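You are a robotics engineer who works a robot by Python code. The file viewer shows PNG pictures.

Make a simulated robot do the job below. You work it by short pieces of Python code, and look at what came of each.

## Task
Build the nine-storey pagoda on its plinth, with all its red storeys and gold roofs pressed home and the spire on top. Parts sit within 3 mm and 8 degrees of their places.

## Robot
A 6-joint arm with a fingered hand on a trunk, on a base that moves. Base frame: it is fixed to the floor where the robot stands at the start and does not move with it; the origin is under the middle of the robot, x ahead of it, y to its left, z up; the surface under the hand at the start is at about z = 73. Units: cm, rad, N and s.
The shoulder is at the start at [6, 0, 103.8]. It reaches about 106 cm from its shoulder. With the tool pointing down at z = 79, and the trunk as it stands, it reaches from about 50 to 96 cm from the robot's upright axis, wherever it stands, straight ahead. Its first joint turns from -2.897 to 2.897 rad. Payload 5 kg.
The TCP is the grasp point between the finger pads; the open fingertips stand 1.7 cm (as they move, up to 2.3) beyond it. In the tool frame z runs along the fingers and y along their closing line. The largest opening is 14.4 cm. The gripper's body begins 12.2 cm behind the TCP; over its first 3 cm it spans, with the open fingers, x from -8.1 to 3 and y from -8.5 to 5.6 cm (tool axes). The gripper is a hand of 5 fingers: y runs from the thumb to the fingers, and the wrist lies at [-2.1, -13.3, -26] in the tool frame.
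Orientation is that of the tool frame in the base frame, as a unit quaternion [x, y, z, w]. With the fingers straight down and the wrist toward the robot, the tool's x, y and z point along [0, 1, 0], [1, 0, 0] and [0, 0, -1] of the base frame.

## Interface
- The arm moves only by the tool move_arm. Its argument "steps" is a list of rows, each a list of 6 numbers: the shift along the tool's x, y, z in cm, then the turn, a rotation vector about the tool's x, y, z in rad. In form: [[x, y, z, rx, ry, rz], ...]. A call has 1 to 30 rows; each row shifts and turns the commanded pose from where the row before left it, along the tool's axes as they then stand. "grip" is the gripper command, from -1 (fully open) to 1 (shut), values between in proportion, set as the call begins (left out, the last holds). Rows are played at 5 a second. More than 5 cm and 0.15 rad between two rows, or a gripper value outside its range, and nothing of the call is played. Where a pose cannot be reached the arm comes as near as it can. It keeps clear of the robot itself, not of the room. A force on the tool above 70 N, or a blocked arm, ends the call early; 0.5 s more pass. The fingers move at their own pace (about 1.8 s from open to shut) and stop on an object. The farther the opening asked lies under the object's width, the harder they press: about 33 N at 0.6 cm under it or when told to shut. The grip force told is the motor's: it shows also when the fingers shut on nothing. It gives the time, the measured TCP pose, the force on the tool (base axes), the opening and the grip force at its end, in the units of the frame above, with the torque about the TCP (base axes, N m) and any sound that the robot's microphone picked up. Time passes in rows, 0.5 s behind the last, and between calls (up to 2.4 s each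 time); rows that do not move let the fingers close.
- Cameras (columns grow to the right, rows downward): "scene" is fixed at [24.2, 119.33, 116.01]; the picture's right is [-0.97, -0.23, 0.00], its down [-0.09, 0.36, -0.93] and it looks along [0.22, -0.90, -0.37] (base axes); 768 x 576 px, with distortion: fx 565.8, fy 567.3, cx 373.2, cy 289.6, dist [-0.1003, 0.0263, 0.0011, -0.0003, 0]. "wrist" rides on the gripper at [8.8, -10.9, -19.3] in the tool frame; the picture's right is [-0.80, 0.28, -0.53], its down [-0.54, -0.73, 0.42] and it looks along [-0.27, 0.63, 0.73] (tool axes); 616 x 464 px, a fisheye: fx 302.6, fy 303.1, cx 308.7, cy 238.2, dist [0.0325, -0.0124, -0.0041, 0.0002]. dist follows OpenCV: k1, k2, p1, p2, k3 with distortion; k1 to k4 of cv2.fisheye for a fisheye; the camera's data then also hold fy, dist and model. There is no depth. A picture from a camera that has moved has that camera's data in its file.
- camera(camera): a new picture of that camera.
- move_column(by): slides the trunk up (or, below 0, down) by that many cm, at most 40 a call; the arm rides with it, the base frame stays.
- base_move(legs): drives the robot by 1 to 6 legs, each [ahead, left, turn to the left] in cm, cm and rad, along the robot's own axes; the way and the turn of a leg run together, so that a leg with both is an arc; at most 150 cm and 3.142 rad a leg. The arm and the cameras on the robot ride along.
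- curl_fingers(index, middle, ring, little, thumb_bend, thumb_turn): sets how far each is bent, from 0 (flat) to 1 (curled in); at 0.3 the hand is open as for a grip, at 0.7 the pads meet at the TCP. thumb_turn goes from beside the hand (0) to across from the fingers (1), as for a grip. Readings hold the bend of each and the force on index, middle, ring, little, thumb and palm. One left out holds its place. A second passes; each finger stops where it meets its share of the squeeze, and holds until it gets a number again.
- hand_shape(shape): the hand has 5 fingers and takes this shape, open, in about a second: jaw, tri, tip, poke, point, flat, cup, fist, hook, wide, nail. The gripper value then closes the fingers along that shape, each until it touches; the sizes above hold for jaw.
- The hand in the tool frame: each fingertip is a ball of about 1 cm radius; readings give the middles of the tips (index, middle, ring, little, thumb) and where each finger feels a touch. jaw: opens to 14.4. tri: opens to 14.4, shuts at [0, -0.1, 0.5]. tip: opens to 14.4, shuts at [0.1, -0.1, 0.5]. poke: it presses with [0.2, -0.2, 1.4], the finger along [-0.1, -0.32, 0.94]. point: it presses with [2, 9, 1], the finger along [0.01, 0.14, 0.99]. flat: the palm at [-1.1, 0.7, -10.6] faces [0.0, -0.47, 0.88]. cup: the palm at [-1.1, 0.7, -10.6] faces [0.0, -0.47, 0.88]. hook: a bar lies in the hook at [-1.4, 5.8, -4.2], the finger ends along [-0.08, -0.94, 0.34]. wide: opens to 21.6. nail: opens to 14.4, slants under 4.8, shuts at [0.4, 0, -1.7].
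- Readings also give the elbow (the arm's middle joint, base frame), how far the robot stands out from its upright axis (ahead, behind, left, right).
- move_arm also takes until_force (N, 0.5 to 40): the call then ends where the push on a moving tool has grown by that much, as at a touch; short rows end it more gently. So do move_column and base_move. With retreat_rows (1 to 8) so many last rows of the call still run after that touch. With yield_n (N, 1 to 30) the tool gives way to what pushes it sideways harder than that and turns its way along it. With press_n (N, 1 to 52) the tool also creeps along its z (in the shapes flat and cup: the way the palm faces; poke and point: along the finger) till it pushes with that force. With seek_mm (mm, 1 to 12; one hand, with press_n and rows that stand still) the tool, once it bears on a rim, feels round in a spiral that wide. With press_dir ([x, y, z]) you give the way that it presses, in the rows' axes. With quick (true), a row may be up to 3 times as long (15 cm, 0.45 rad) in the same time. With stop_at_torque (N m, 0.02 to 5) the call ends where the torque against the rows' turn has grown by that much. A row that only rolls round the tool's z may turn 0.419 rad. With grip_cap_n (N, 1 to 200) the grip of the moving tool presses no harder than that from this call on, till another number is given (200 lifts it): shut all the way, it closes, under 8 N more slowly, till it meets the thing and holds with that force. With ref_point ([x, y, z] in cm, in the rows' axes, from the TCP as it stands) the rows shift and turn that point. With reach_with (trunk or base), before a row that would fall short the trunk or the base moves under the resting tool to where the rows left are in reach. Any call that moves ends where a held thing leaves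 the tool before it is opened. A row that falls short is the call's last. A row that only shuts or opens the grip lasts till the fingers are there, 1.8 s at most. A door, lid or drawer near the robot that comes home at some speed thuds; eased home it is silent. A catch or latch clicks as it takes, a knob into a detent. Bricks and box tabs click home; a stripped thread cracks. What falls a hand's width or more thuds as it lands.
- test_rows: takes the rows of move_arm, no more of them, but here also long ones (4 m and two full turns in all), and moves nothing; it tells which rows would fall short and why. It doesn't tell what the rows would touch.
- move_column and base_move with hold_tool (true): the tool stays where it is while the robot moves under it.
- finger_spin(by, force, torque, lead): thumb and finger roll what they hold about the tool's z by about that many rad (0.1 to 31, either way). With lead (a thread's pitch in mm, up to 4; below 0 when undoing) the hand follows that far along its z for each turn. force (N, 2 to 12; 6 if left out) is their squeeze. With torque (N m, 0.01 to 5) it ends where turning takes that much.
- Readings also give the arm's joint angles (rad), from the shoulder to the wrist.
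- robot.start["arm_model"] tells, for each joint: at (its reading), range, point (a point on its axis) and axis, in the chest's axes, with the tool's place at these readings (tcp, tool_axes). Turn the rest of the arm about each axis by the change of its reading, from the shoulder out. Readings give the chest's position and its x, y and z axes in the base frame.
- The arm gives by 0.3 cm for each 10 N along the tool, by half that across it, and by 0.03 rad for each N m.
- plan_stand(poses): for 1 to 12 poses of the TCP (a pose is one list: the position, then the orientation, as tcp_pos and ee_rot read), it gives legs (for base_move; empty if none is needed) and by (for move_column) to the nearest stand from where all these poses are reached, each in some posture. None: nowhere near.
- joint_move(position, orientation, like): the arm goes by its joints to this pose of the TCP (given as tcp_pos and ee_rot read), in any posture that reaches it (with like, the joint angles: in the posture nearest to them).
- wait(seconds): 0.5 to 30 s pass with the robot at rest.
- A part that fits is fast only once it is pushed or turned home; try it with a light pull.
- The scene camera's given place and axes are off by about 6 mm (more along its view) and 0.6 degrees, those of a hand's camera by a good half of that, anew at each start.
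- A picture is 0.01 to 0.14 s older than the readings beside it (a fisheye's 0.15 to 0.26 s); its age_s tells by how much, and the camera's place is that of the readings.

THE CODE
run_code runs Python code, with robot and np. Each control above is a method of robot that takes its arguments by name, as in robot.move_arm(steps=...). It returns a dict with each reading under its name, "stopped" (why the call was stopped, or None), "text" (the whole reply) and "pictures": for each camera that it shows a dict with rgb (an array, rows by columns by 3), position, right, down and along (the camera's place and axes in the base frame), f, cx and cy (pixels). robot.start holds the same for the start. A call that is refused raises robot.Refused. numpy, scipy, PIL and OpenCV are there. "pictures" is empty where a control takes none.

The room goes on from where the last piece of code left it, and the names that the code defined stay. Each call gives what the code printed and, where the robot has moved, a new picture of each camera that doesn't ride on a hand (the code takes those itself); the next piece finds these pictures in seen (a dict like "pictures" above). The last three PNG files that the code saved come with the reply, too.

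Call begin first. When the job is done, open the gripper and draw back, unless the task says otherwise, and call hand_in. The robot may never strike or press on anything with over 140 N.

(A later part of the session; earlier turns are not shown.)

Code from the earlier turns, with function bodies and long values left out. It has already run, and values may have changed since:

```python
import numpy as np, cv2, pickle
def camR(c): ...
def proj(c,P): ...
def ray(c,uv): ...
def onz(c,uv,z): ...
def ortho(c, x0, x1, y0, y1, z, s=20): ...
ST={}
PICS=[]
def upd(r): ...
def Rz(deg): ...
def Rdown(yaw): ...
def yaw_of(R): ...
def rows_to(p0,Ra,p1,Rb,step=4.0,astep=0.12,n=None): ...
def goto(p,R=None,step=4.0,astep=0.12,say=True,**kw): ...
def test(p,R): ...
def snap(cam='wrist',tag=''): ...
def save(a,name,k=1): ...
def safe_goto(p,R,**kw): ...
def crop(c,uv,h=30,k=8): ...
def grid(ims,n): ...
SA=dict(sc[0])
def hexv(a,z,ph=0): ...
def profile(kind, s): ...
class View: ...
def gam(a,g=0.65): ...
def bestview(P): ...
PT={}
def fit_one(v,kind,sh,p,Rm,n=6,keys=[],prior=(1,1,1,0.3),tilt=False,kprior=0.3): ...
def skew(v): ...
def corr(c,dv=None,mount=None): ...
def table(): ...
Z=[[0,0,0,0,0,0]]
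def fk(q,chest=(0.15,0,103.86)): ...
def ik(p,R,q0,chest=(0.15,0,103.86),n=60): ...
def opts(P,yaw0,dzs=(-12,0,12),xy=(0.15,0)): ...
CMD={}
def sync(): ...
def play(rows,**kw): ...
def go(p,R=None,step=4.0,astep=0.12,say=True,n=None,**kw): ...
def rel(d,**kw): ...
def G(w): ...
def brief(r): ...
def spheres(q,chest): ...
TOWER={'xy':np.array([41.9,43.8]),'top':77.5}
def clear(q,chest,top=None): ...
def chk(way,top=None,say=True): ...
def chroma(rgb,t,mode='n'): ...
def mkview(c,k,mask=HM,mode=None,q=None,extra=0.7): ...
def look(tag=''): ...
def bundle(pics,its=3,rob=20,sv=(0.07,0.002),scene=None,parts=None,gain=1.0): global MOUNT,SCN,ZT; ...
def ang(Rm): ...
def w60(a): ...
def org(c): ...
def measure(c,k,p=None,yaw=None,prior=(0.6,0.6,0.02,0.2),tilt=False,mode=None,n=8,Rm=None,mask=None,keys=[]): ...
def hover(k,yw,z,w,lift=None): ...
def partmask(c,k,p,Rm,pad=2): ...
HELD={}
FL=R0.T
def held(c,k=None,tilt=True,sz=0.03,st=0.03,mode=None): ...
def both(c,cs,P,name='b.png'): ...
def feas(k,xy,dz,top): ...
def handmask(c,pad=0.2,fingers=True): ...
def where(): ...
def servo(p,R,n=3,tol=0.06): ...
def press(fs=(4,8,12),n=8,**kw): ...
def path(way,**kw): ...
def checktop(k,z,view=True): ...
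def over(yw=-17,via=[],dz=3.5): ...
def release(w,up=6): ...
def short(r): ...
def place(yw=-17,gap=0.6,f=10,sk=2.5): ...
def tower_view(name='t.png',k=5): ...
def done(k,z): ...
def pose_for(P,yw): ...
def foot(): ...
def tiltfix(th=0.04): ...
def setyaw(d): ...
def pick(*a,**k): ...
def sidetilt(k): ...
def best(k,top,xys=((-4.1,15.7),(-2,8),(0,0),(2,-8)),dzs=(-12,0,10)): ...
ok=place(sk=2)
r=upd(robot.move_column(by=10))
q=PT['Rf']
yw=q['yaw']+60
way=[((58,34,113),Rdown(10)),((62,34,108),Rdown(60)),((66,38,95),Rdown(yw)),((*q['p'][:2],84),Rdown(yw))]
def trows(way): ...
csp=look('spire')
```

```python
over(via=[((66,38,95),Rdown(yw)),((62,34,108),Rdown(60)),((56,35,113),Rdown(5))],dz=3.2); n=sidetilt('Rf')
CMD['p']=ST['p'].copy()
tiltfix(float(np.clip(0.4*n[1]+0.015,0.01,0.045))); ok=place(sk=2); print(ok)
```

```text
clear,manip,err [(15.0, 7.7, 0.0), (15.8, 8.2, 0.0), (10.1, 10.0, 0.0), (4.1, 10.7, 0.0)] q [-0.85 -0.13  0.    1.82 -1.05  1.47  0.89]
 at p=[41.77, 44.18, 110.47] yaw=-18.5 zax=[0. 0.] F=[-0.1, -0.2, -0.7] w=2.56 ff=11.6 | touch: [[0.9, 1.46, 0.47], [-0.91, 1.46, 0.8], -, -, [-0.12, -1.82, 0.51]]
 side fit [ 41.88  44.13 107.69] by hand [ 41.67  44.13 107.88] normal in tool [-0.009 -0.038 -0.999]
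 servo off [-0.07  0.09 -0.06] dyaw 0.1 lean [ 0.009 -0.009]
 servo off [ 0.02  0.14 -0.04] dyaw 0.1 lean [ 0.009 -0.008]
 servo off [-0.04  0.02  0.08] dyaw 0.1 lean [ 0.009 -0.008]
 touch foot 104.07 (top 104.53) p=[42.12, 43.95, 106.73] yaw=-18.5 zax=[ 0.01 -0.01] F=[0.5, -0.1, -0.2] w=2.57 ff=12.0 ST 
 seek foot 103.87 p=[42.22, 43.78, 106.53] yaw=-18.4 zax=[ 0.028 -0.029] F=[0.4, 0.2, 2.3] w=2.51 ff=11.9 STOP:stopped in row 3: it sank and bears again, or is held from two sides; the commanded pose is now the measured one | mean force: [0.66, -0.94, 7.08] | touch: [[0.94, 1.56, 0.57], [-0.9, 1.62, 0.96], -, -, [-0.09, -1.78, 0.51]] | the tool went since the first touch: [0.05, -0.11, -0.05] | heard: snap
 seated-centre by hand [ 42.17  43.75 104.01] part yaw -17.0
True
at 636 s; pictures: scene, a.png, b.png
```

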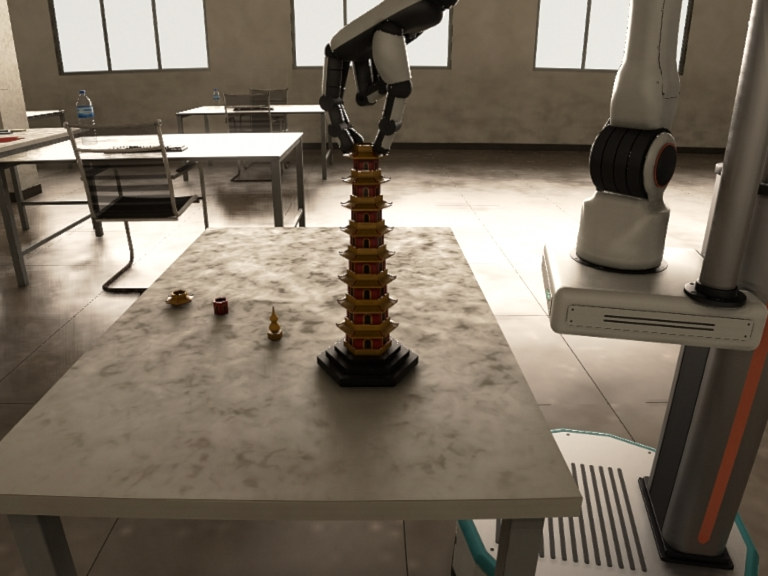

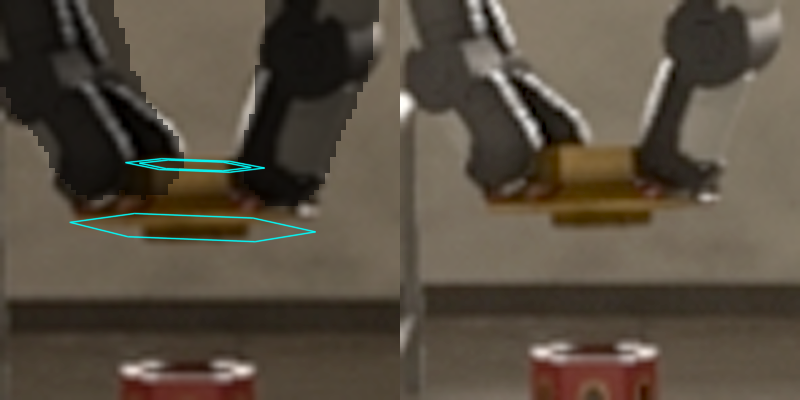

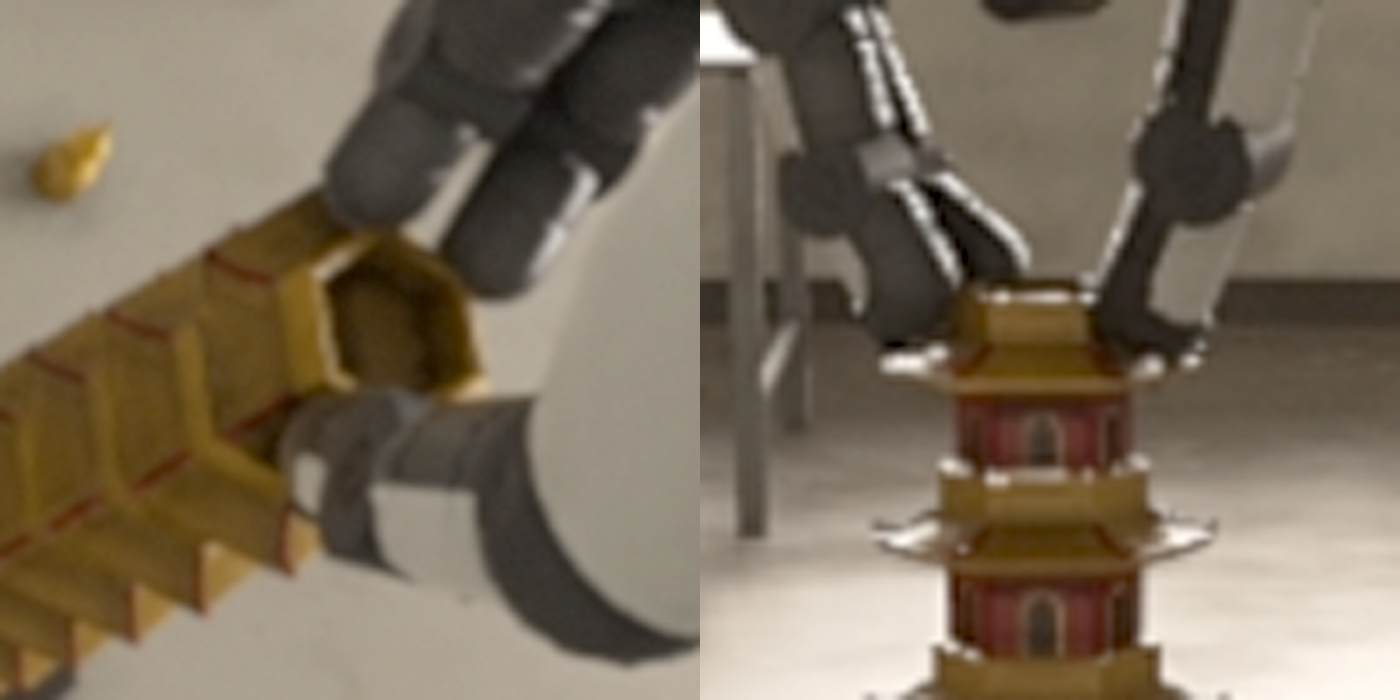

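```python
done('Rf',103.98)
q=PT['Sd']; yw=q['yaw']+60
way=[((58,32,113),Rdown(10)),((64,30,106),Rdown(55)),((71,31,93),Rdown(yw)),((*q['p'][:2],83),Rdown(yw))]
full=way+[((*q['p'][:2],75.3),Rdown(yw))]
chk(full)
if trows(full):
    path(way,minclear=4); CMD['p']=ST['p'].copy()
    pick('Sd',yw,75.35)
```

```text
open p=[42.35, 43.83, 106.72] yaw=-18.5 zax=[ 0.029 -0.031] F=[-0.3, 0.0, -0.7] w=4.78 ff=0.1 | mean force: [-0.1, 0.29, 0.24]
 wrist top [ 42.07  44.06 104.  ] 40.8 rms 6.2
clear,manip,err [(5.7, 10.5, 0.0), (12.4, 9.9, 0.0), (19.8, 6.7, 0.0), (18.2, 6.4, 0.0), (16.7, 6.5, 0.0)] q [-0.03  1.08  0.    0.91  0.32  1.37 -2.13]
every row is in reach
clear,manip,err [(5.7, 10.5, 0.0), (12.4, 9.9, 0.0), (19.8, 6.7, 0.0), (18.2, 6.4, 0.0)] q [-0.03  0.99  0.    0.88  0.25  1.49 -2.09]
 at p=[73.27, 30.93, 82.92] yaw=84.6 zax=[0.002 0.002] F=[0.4, 0.3, -0.6] w=4.78 ff=0.0
p=[73.22, 30.98, 78.29] yaw=84.4 zax=[0.002 0.002] F=[0.5, -0.7, 0.6] w=4.78 ff=0.0 err [ 0.03 -0.03 -0.01]
Sd fit [73.09 30.96 72.95] yaw 23.4 rms 6.5 vis 0.92 stored [73.19 31.01 72.95] tool org [73.3  30.92 78.36] off [-0.21  0.04] dyaw -1.1
 low off [ 0.08  0.01 -0.26] dyaw 2.6 rms 6.2
 low off [ 0.02 -0.05 -0.02] dyaw 3.6 rms 6.3
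 grip p=[73.17, 30.95, 75.36] yaw=83.9 zax=[0.002 0.004] F=[0.0, 0.2, -0.4] w=2.01 ff=10.4 | mean force: [-0.03, 0.07, 0.42] | touch: [[0.7, 1.34, 0.59], [-0.76, 1.38, 0.52], -, -, [0.09, -1.23, 0.36]] [1.18, 2.03, 0.59] [-1.25, 2.01, 0.67] [0.02, -2.14, 0.37]
held t [0.02 0.16 2.44] rot(tool xyz deg) [ 0.  -0.   0.9] world [73.13 31.24 72.96] yaw 83.0 rms 6.5
p=[73.01, 30.95, 82.47] yaw=83.9 zax=[0.004 0.004] F=[-0.1, -0.1, 0.6] w=1.99 ff=15.5 | touch: [[0.61, 1.36, 0.5], [-0.84, 1.43, 0.56], -, -, [0.01, -1.31, 0.39]] err [-0.04 -0.11 -0.09]
held t [-0.    0.07  2.44] rot(tool xyz deg) [-0.   0.  -1.7] world [73.02 31.03 80.11] yaw 85.7 rms 7.7
 use t [0.   0.   2.43] yc -0.01 yaw off -0.2
 yaw off used -0.3
at 657 s; pictures: scene, t.png, a.png
```

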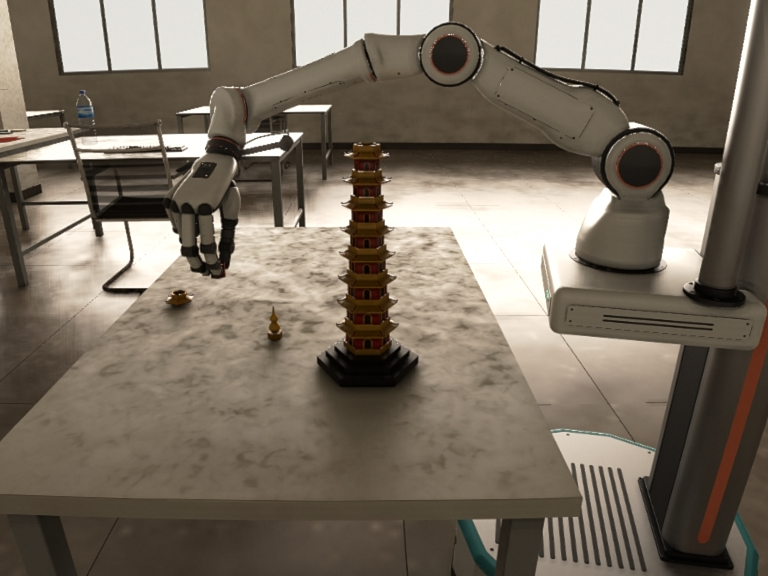

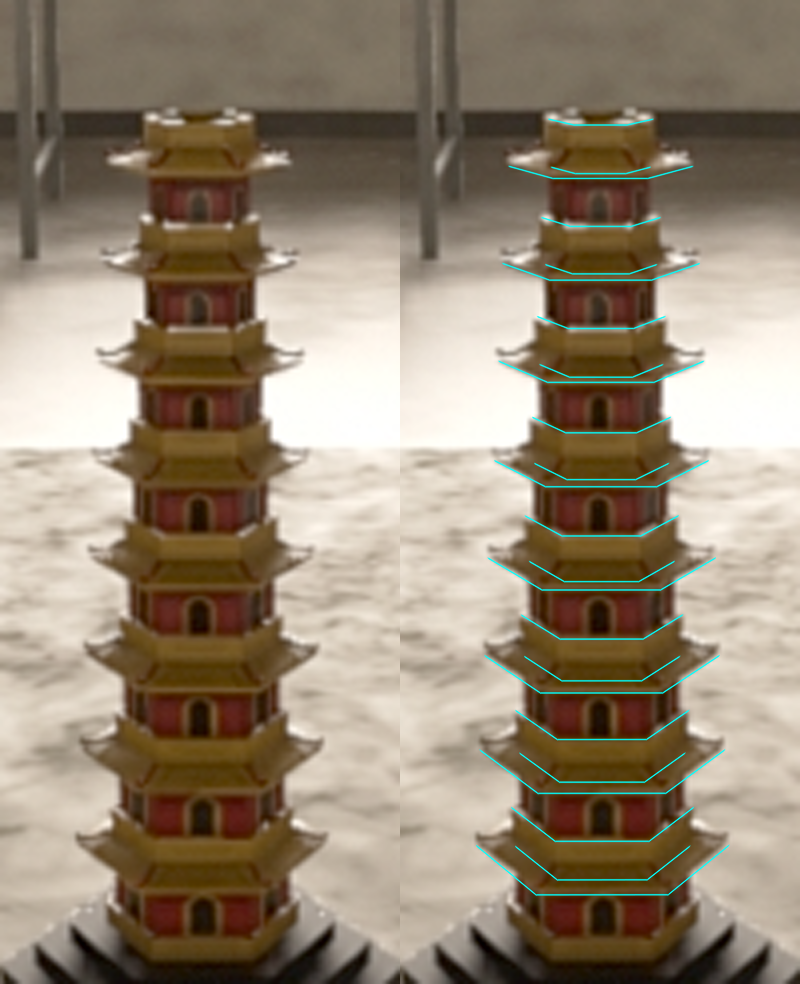

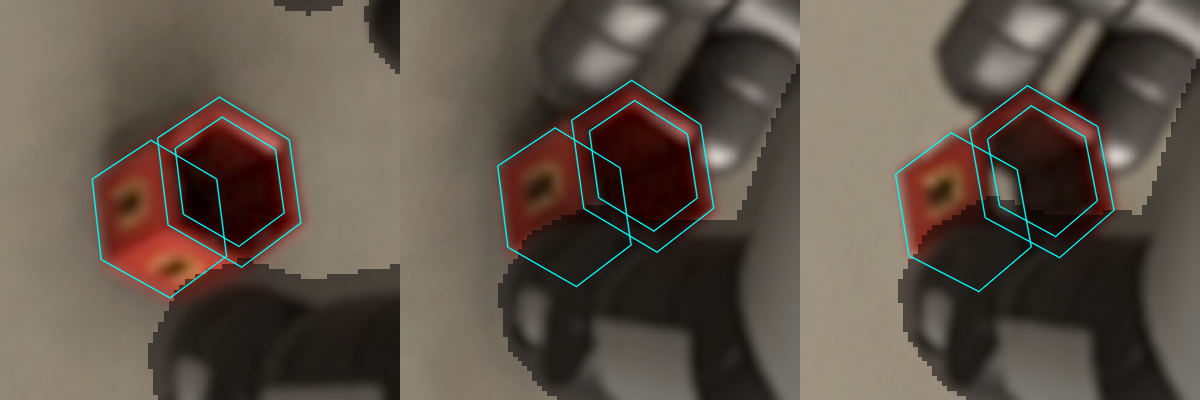

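```python
HELD['t'][:2]=(-0.02,0.03); setyaw(-1.0); TOWER['xy']=np.array([42.03,43.93])
over(via=[((71,31,93),Rdown(yw)),((64,30,106),Rdown(55)),((56,34,114),Rdown(5))],dz=3.2)
CMD['p']=ST['p'].copy()
p,R=pose_for((*TOWER['xy'],TOWER['top']+0.7),-17); go(p,R,say=False); servo(p,R)
c=look(); cs=snap('scene'); both(c,cs,(*TOWER['xy'],TOWER['top']+1)); print(short(ST['r']))
```

```text
clear,manip,err [(19.0, 6.8, 0.0), (19.1, 7.6, 0.0), (10.2, 10.1, 0.0), (3.8, 10.8, 0.0)] q [-0.85 -0.13  0.    1.79 -1.06  1.5   0.86]
 at p=[42.3, 43.98, 111.65] yaw=-18.1 zax=[ 0.014 -0.002] F=[0.4, 0.4, 0.0] w=1.99 ff=14.8 | touch: [[0.76, 1.29, 0.47], [-0.78, 1.33, 0.5], -, -, [0.04, -1.36, 0.36]]
 servo off [ 0.23 -0.07 -0.06] dyaw 0.0 lean [ 0.001 -0.002]
 servo off [0.04 0.11 0.04] dyaw 0.0 lean [ 0.001 -0.002]
 servo off [-0.   -0.08 -0.01] dyaw 0.1 lean [ 0.001 -0.003]
p=[42.02, 43.91, 109.14] yaw=-18.1 zax=[ 0.001 -0.002] F=[-0.1, 0.4, 0.4] w=1.89 ff=15.1 | mean force: [0.52, 0.04, 0.03] | touch: [[0.68, 1.42, 0.5], [-0.76, 1.43, 0.54], -, -, [0.01, -1.13, 0.38]]
at 667 s; pictures: scene, b.png
```

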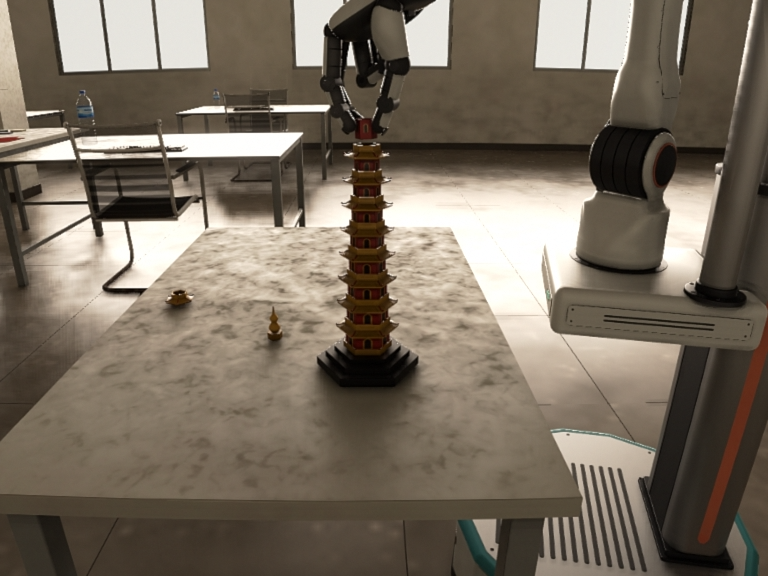

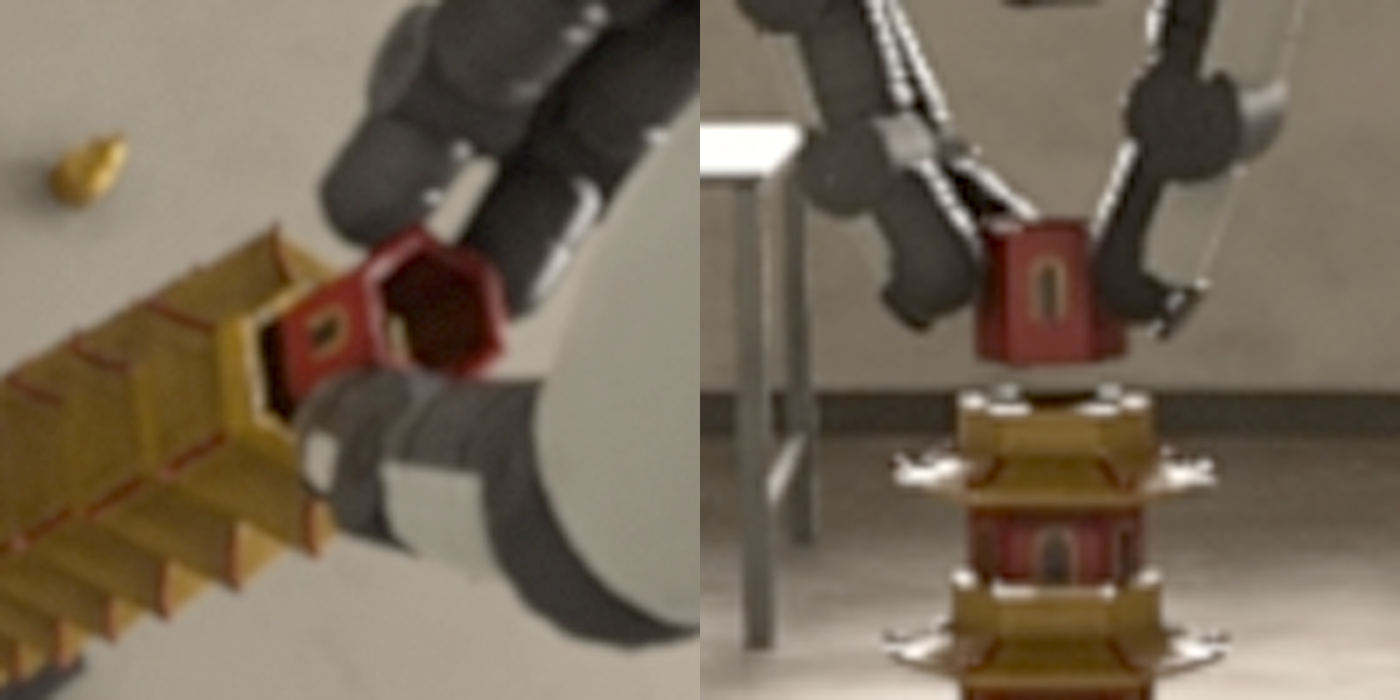

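```python
HELD['t'][1]+=0.06; tiltfix(0.02); HELD['t'][1]+=0.034
ok=place(sk=2); print(ok)
```

```text
servo off [ 0.27  0.12 -0.01] dyaw -0.0 lean [ 0.019 -0.009]
 servo off [ 0.05 -0.13 -0.07] dyaw 0.0 lean [ 0.02  -0.009]
 servo off [-0.1   0.02  0.04] dyaw 0.0 lean [ 0.02  -0.009]
 touch foot 105.31 (top 106.13) p=[41.74, 43.86, 107.74] yaw=-18.1 zax=[ 0.02  -0.008] F=[0.7, -0.1, 1.6] w=1.95 ff=14.5 S 
 seek foot 105.27 p=[41.92, 43.85, 107.69] yaw=-18.0 zax=[ 0.045 -0.032] F=[-0.4, -0.2, 7.5] w=1.98 ff=15.1 | mean force: [0.57, -0.19, 4.94] | touch: [[0.7, 1.22, 0.52], [-0.78, 1.42, 1.01], -, -, [0.02, -1.33, 0.41]] | the tool went since the first touch: [0.08, -0.05, -0.05]
 seated-centre by hand [ 42.03  43.72 105.26] part yaw -17.0
False
at 693 s; pictures: scene, b.png
```

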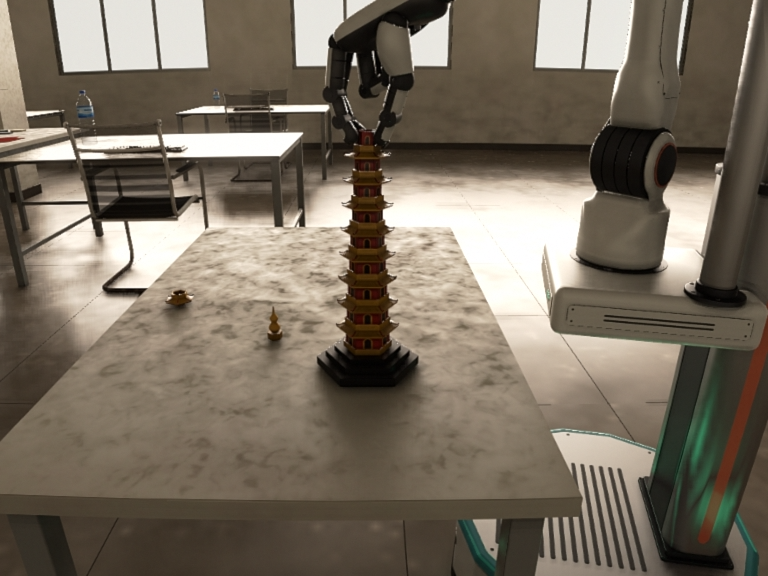

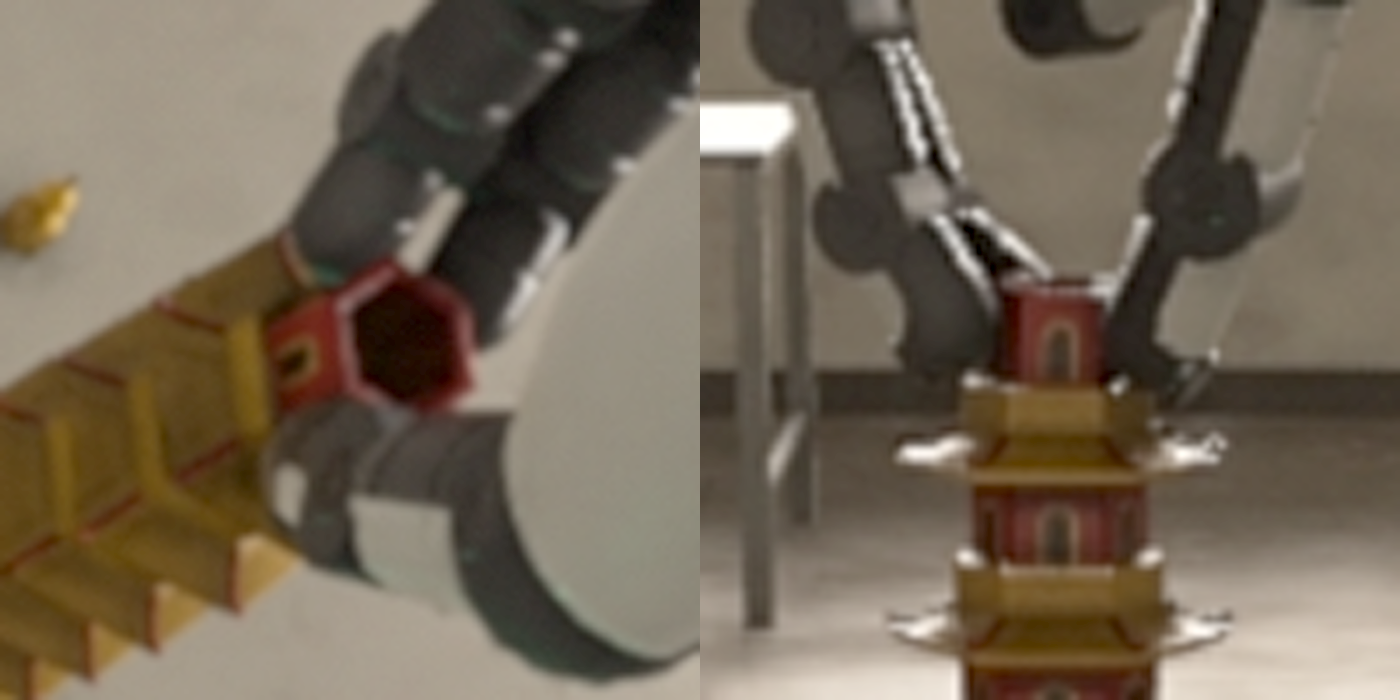

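```python
CMD['p']=ST['p'].copy(); CMD['R']=ST['R'].copy()
r=rel((0,0,0.3),say=False); print(short(r))
r=play(Z*3,grip=G(3.6)); print(short(r)); 
rel((0,0,0.5),say=False); sync()
p=np.array([*TOWER['xy'],105.2+2.85])-Rdown(-17.5)@np.array([0,0.0,0]); go(p,Rdown(-17.5),say=False); servo(p,Rdown(-17.5))
c=look(); cs=snap('scene'); both(c,cs,(*TOWER['xy'],TOWER['top']+0.5)); print(short(ST['r']))
```

```text
p=[41.83, 44.02, 107.86] yaw=-18.0 zax=[ 0.041 -0.032] F=[0.6, 1.0, 3.3] w=1.99 ff=14.5 | touch: [[0.67, 1.26, 0.54], [-0.79, 1.41, 0.75], -, -, [-0.02, -1.33, 0.44]]
p=[41.73, 43.85, 107.63] yaw=-18.1 zax=[ 0.038 -0.029] F=[-0.5, 0.3, -0.2] w=3.63 ff=0.2 | mean force: [0.06, 0.01, 1.2]
 servo off [ 0.    0.01 -0.05] dyaw -0.0 lean [ 0.004 -0.003]
p=[42.11, 43.98, 108.07] yaw=-17.6 zax=[ 0.004 -0.002] F=[-0.6, 0.3, -0.1] w=3.63 ff=0.1 | mean force: [0.31, -0.11, -0.26]
at 698 s; pictures: scene, b.png
```

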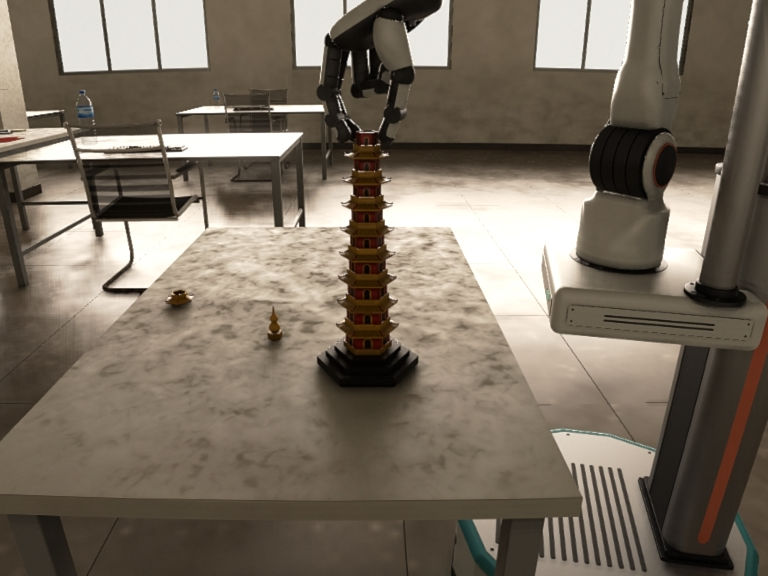

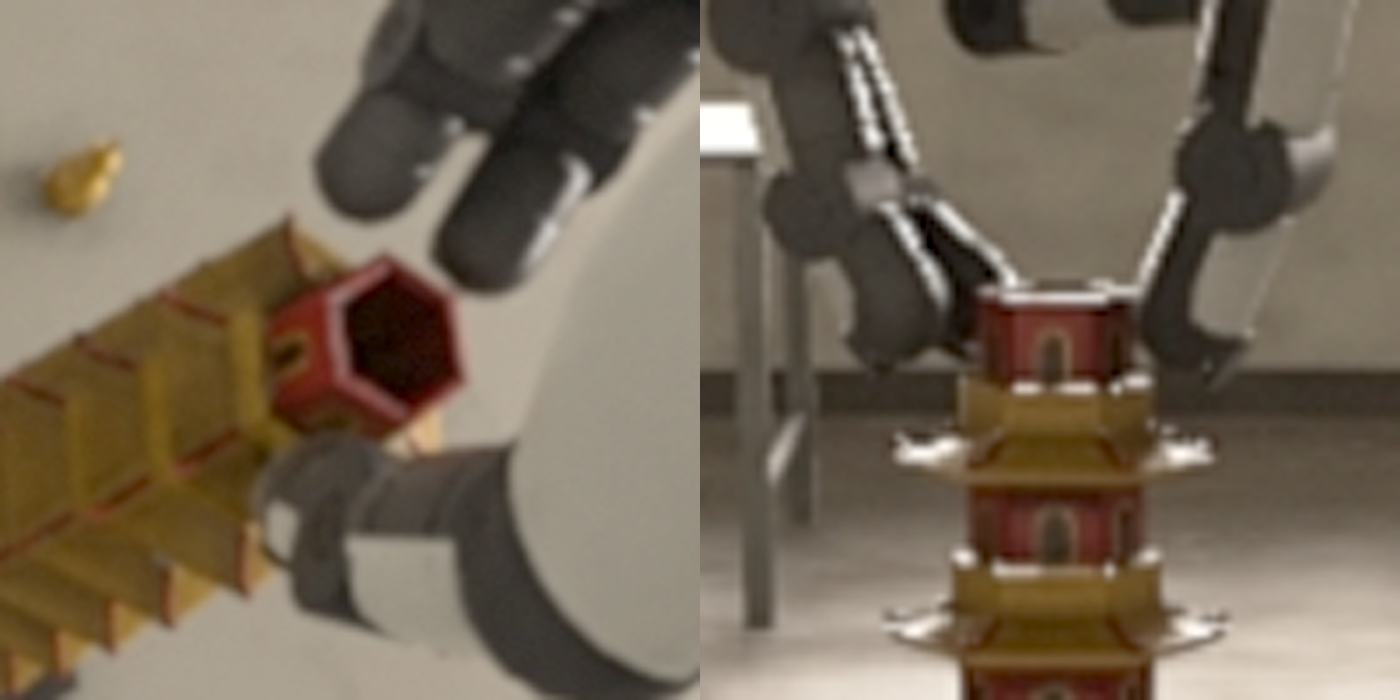

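```python
r=play(Z*5,grip=1,grip_cap_n=6); print(short(r))
r=play(Z*3,grip=1,grip_cap_n=14); print(short(r))
HELD.update(t=np.array([0,0,2.9]),R=FL.copy())
if 'snap' not in r['text']:
    ok=press((5,),n=6) or press((9,),n=8); print(ok)
c=look(); cs=snap('scene'); both(c,cs,(*TOWER['xy'],TOWER['top']+0.5))
```

```text
p=[42.12, 43.98, 108.06] yaw=-17.6 zax=[ 0.004 -0.002] F=[-1.0, 0.6, 0.2] w=2.09 ff=5.5 | mean force: [-0.07, -0.14, 0.02] | touch: [[0.64, 1.22, 0.59], [-0.88, 1.22, 0.44], -, -, [-0.02, -1.32, 0.39]]
p=[42.11, 43.98, 108.04] yaw=-17.6 zax=[ 0.004 -0.002] F=[-0.3, -0.3, 0.2] w=2.07 ff=14.2 | mean force: [0.01, -0.62, -0.08] | touch: [[0.65, 1.26, 0.48], [-0.87, 1.27, 0.52], -, -, [0.03, -1.3, 0.41]]
 press 5 foot 105.05 p=[41.92, 44.06, 107.95] yaw=-17.4 zax=[0.004 0.001] F=[0.3, -0.5, 5.0] w=2.06 ff=14.0 | mean force: [0.05, 0.0, 4.3] | touch: [[0.74, 1.36, 0.53], [-0.93, 1.35, 0.54], -, -, [0.07, -1.24, 0.46]] | heard: snap
True
at 703 s; pictures: scene, b.png
```

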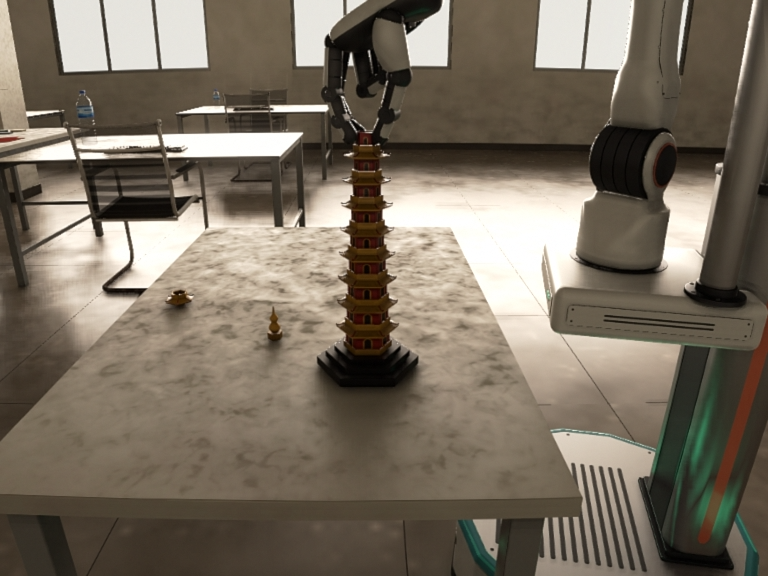

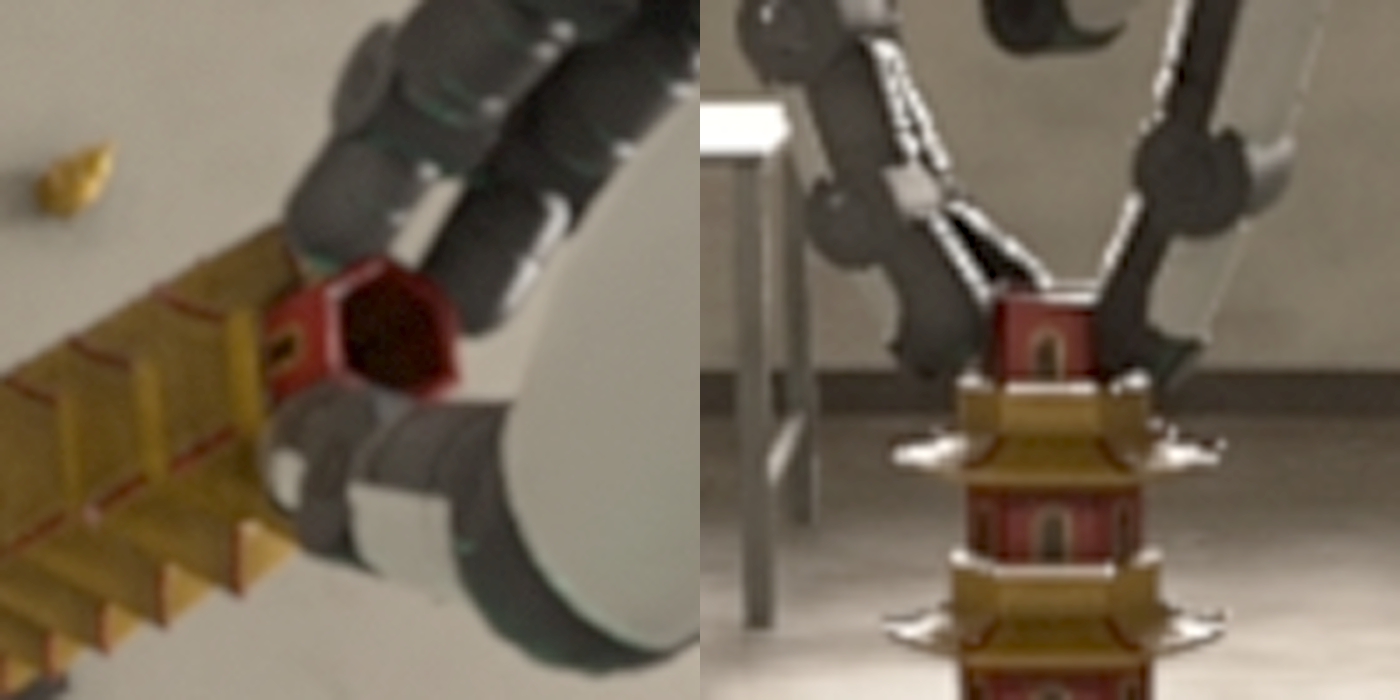

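```python
PT['Sd']['sh']['h']=2.55
done('Sd',105.15)
q=PT['Rc']; yw=q['yaw']
way=[((62,32,114),Rdown(10)),((76,29,98),Rdown(yw)),((*q['p'][:2],83),Rdown(yw))]
full=way+[((*q['p'][:2],75.3),Rdown(yw))]
chk(full)
if trows(full):
    path(way,minclear=4); CMD['p']=ST['p'].copy()
    pick('Rc',yw,75.5,cap=12,extra=1.4,hz=77.8)
ims=[]
for c in [PICS[0],PICS[1],PICS[11],csp]:
    ims.append(gam(crop(c,proj(corr(c),(59,39.1,75))[0],35,5)))
ims.append(gam(crop(SA,proj(corr(SA),(59,39.1,75.7))[0],25,7)))
save(np.hstack(ims),'b.png')
```

```text
unload [1.2, 0.2, 2.5]
 open p=[41.99, 44.0, 107.74] yaw=-17.7 zax=[ 0.004 -0.002] F=[-0.1, 0.1, 0.6] w=4.43 ff=0.0 | mean force: [-0.09, 0.13, 0.87]
 wrist top [ 42.    43.82 105.16] 41.8 rms 7.6
clear,manip,err [(5.4, 10.1, 0.0), (14.9, 8.7, 0.0), (16.2, 7.1, 0.0), (14.4, 6.4, 0.0)] q [-0.08  1.02  0.    1.04  0.23  0.57 -0.71]
every row is in reach
clear,manip,err [(5.4, 10.1, 0.0), (14.9, 8.7, 0.0), (16.2, 7.1, 0.0)] q [-0.08  0.92  0.    1.02  0.13  0.7  -0.67]
 at p=[83.82, 28.69, 83.31] yaw=21.2 zax=[0.002 0.003] F=[0.7, -0.2, -0.2] w=4.43 ff=0.0
p=[83.66, 28.44, 77.63] yaw=21.2 zax=[0.004 0.002] F=[-0.4, 0.3, -0.1] w=4.59 ff=0.1 err [ 0.15  0.07 -0.17]
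Rc fit [83.48 28.34 72.95] yaw 21.1 rms 4.2 vis 0.73 stored [83.51 28.37 72.95] tool org [83.69 28.49 77.63] off [-0.21 -0.15] dyaw -0.2
 low off [ 0.09  0.13 -0.29] dyaw 0.1 rms 4.3
 low off [ 0.1   0.08 -0.21] dyaw 0.9 rms 4.3
 grip p=[83.56, 28.27, 75.62] yaw=21.2 zax=[ 0.007 -0.   ] F=[-1.2, -0.6, 5.0] w=2.12 ff=9.5 | mean force: [0.25, -0.03, 1.86] | touch: [[0.97, 1.04, 0.64], [-0.69, 1.16, 1.37], -, -, [-0.4, -2.74, 1.38]] [1.25, 1.89, 0.5] [-1.18, 1.6, 0.65] [-0.06, -2.76, 0.49]
held t [ 0.09 -0.36  2.73] rot(tool xyz deg) [ 0.  -0.   0.4] world [83.2  28.16 72.95] yaw 20.9 rms 4.5
p=[83.43, 28.33, 82.68] yaw=21.2 zax=[0.006 0.001] F=[-1.3, 0.9, -0.2] w=1.82 ff=11.9 | touch: [[0.84, 1.05, 0.68], [-0.71, 1.08, 1.15], -, -, [-0.65, -2.73, 1.42]] err [-0.03 -0.06 -0.03]
held t [-0.   -0.37  2.73] rot(tool xyz deg) [-0.   0.  -2.9] world [83.12 28.26 80.09] yaw 24.2 rms 4.7
 use t [ 0.03 -0.49  2.72] yc -0.52 yaw off -0.6
 yaw off used -1.1
at 723 s; pictures: scene, t.png, a.png, b.png
```

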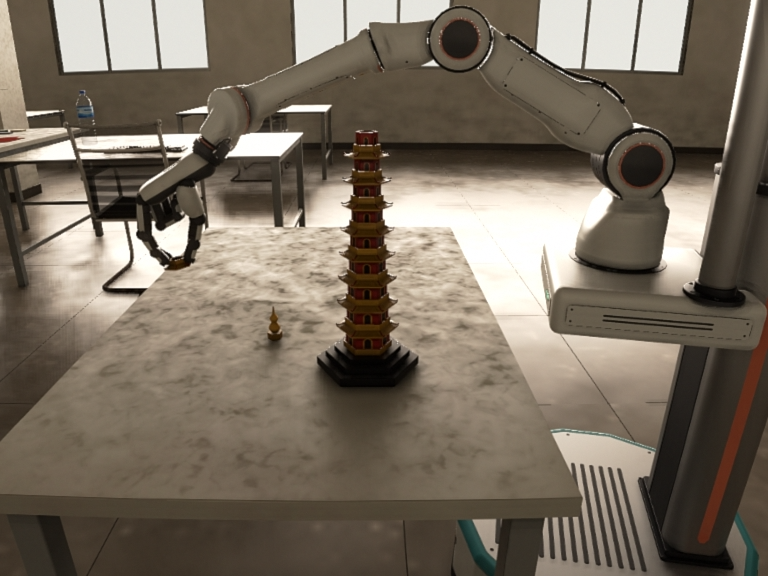

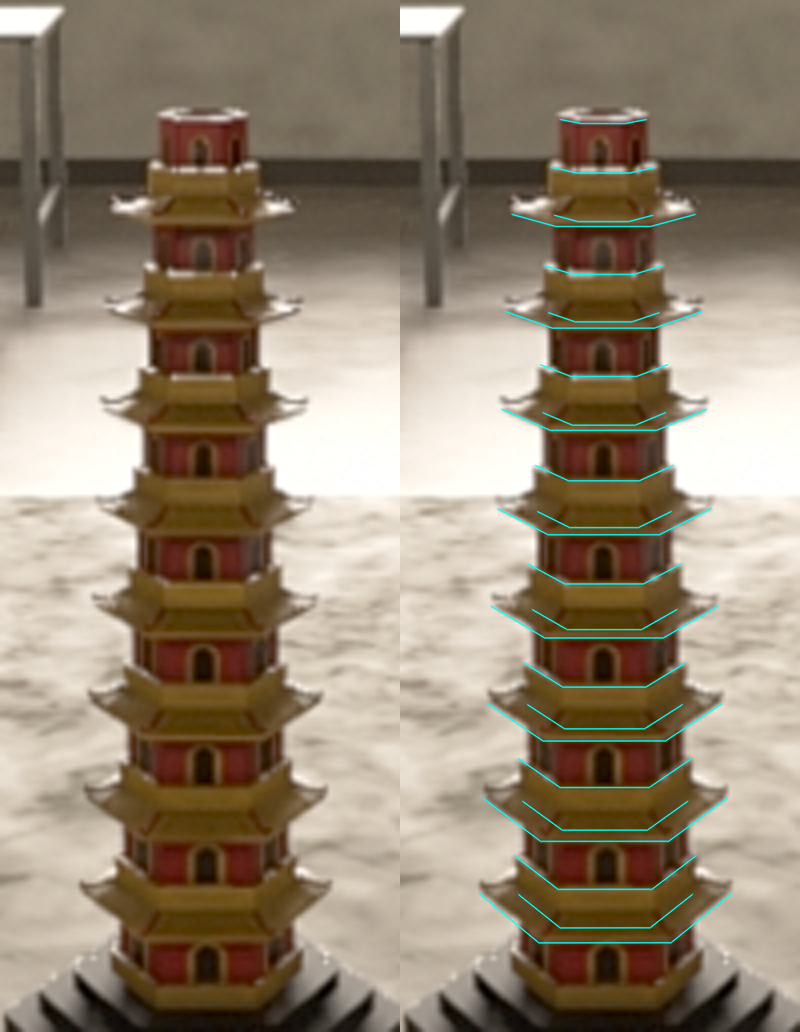

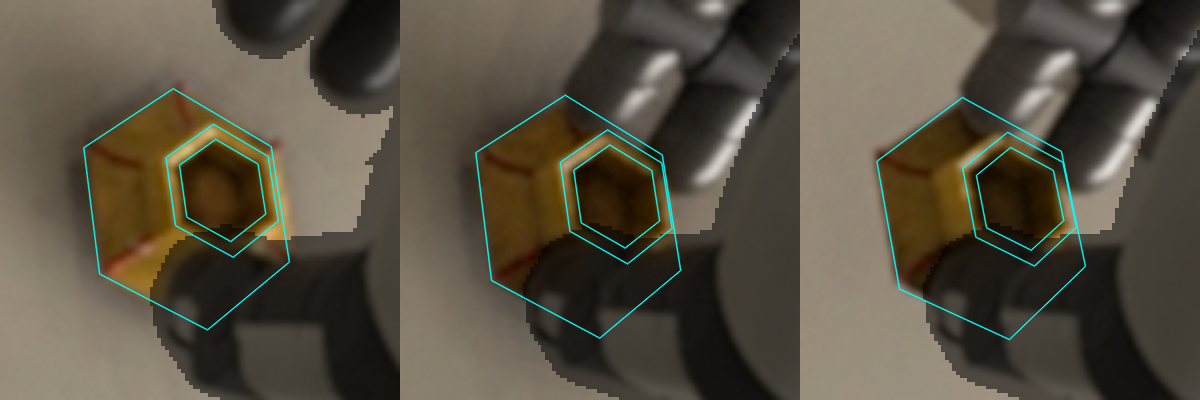

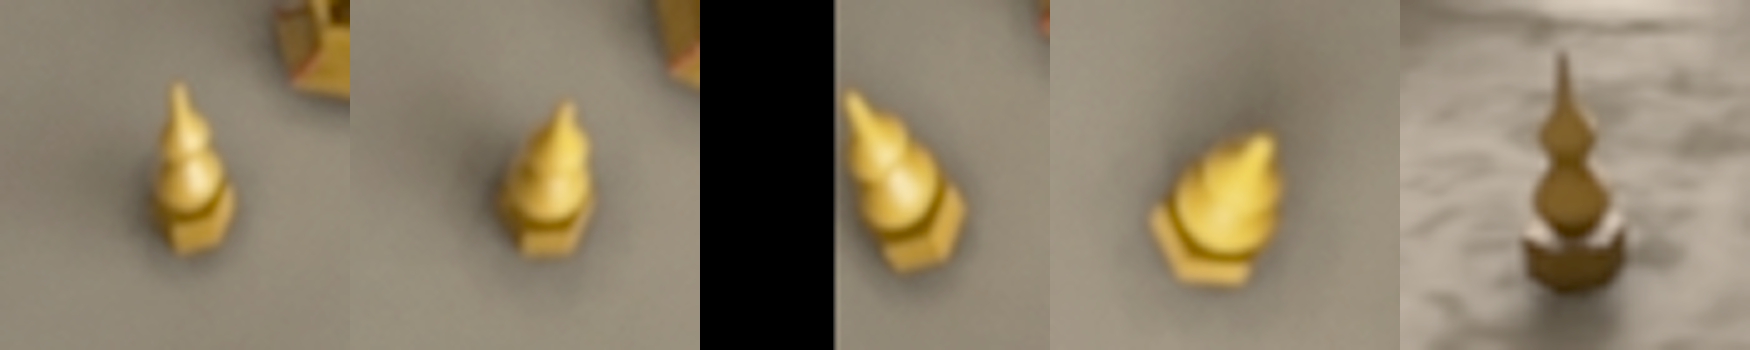

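```python
for i in range(3):
    r=upd(robot.wait(seconds=1)); print(short(r),r['fingertips'][0],r['fingertips'][1],r['fingertips'][4],r['finger forces'])
c=look(); cs=snap('scene'); m=held(c,tilt=False); m=held(c,st=0.08)
save(gam(np.hstack([crop(c,proj(corr(c),ST['p']-[0,0,1.5])[0],50,7),crop(cs,proj(corr(cs),ST['p']-[0,0,1.5])[0],35,10)])),'b.png')
```

```text
p=[83.33, 28.33, 82.77] yaw=21.2 zax=[0.006 0.001] F=[1.2, 0.6, 0.1] w=1.82 ff=12.0 | mean force: [0.04, 0.04, 0.06] | touch: [[0.98, 0.99, 0.68], [-0.68, 1.12, 1.1], -, -, [-0.62, -2.69, 1.46]] [1.26, 1.69, 0.6] [-1.2, 1.55, 0.69] [-0.06, -2.76, 0.49] [2.6, 9.3, 0.0, 0.0, 12.1, 0.0]
p=[83.33, 28.33, 82.78] yaw=21.2 zax=[0.006 0.001] F=[0.2, -0.2, -1.5] w=1.82 ff=12.0 | mean force: [-0.02, -0.24, -0.04] | touch: [[1.0, 0.94, 0.66], [-0.74, 1.11, 1.09], -, -, [-0.65, -2.7, 1.5]] [1.26, 1.69, 0.6] [-1.2, 1.55, 0.69] [-0.06, -2.76, 0.49] [2.6, 9.2, 0.0, 0.0, 12.0, 0.0]
p=[83.33, 28.33, 82.78] yaw=21.2 zax=[0.006 0.001] F=[-0.4, -0.6, 0.0] w=1.82 ff=12.4 | mean force: [-0.18, -0.06, -0.32] | touch: [[0.94, 1.0, 0.68], [-0.67, 1.06, 1.09], -, -, [-0.49, -2.71, 1.49]] [1.26, 1.69, 0.6] [-1.2, 1.55, 0.69] [-0.06, -2.76, 0.49] [2.5, 9.3, 0.1, 0.0, 12.0, 0.1]
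held t [ 0.   -0.38  2.73] rot(tool xyz deg) [ 0.   0.  -2.9] world [83.01 28.19 79.97] yaw 24.2 rms 4.8
held t [-0.06 -0.49  2.73] rot(tool xyz deg) [ 7.8 -5.3  1.3] world [82.93 28.09 79.97] yaw 19.7 rms 4.3
at 727 s; pictures: scene, b.png
```

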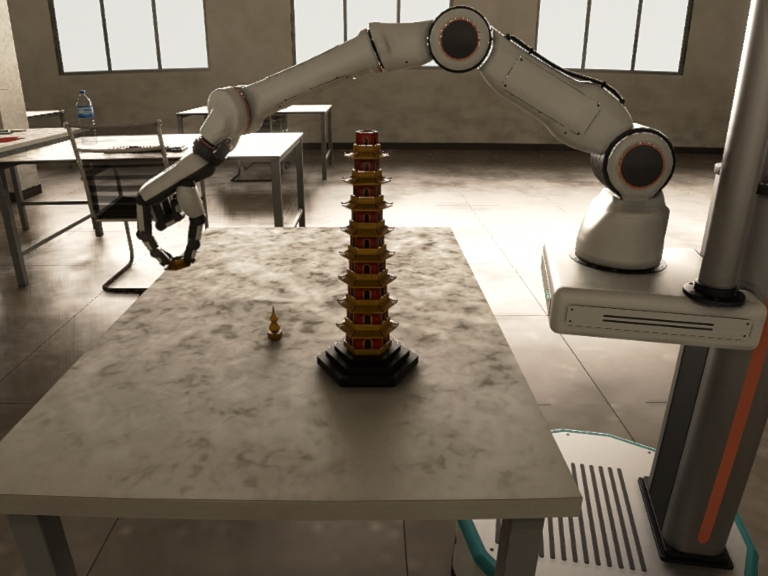

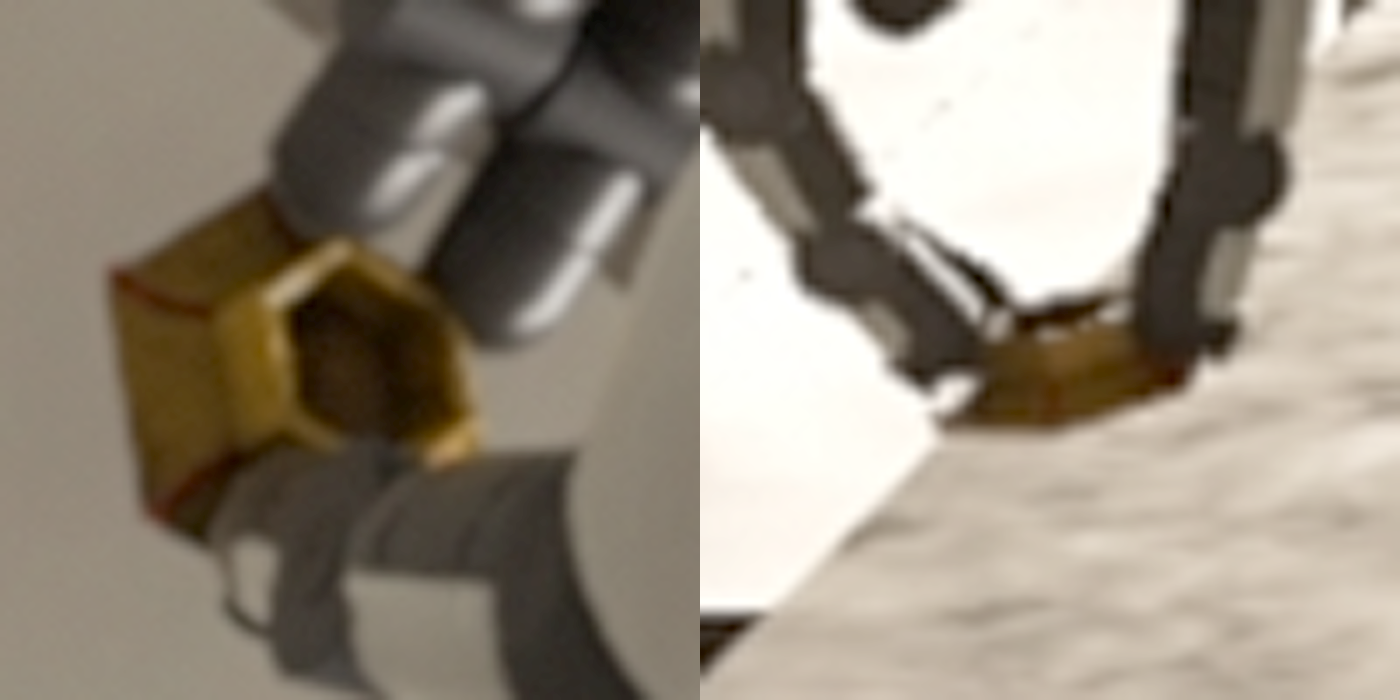

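```python
setyaw(-1.5)
path([((76,29,98),Rdown(yw)),((62,32,114),Rdown(5))],step=3)
c=look(); m=held(c,tilt=False); m=held(c,st=0.08); print(short(ST['r']))
over(dz=3.2); CMD['p']=ST['p'].copy()
p,R=pose_for((*TOWER['xy'],TOWER['top']+1.5),-17); go(p,R,say=False); servo(p,R)
c=look(); cs=snap('scene')
save(gam(np.hstack([crop(c,proj(corr(c),ST['p']-[0,0,2.5])[0],50,7),crop(cs,proj(corr(cs),ST['p']-[0,0,3])[0],35,10)])),'b.png')
```

```text
clear,manip,err [(16.5, 7.4, 0.0), (13.9, 9.0, 0.0)] q [-0.27  0.11  0.    1.47 -0.43  1.09 -0.06]
 at p=[61.96, 31.7, 113.73] yaw=5.1 zax=[0.001 0.001] F=[-0.5, 0.4, -0.8] w=1.47 ff=11.6 | touch: [[0.94, 2.12, 1.64], -, -, -, [0.26, -1.95, 1.62]]
held t [ 0.64 -0.23  2.73] rot(tool xyz deg) [-0.   0.  -6.6] world [ 61.73  32.39 111.15] yaw 11.8 rms 5.8
held t [ 0.59 -0.48  2.72] rot(tool xyz deg) [13.1 -7.2 -8.4] world [ 61.48  32.32 111.17] yaw 12.9 rms 5.0
p=[61.96, 31.7, 113.73] yaw=5.3 zax=[ 0.    -0.003] F=[-0.7, 1.3, -0.1] w=1.4 ff=11.8 | mean force: [0.17, -0.12, 0.07] | touch: [[0.88, 2.11, 1.71], -, -, -, [0.29, -1.94, 1.59]]
clear,manip,err [(4.2, 10.3, 0.0)] q [-0.84 -0.12  0.    1.73 -1.06  1.54  0.81]
 at p=[42.28, 43.27, 113.26] yaw=-18.6 zax=[ 0.018 -0.004] F=[-0.4, 0.7, -0.8] w=1.39 ff=12.0 | touch: [[0.75, 2.06, 1.72], -, -, -, [0.3, -1.96, 1.54]]
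 servo off [ 0.05 -0.14 -0.04] dyaw -0.1 lean [ 0.009 -0.003]
 servo off [-0.07 -0.02 -0.11] dyaw -0.1 lean [ 0.008 -0.004]
 servo off [-0.1  -0.02  0.07] dyaw -0.1 lean [ 0.008 -0.003]
at 736 s; pictures: scene, b.png
```

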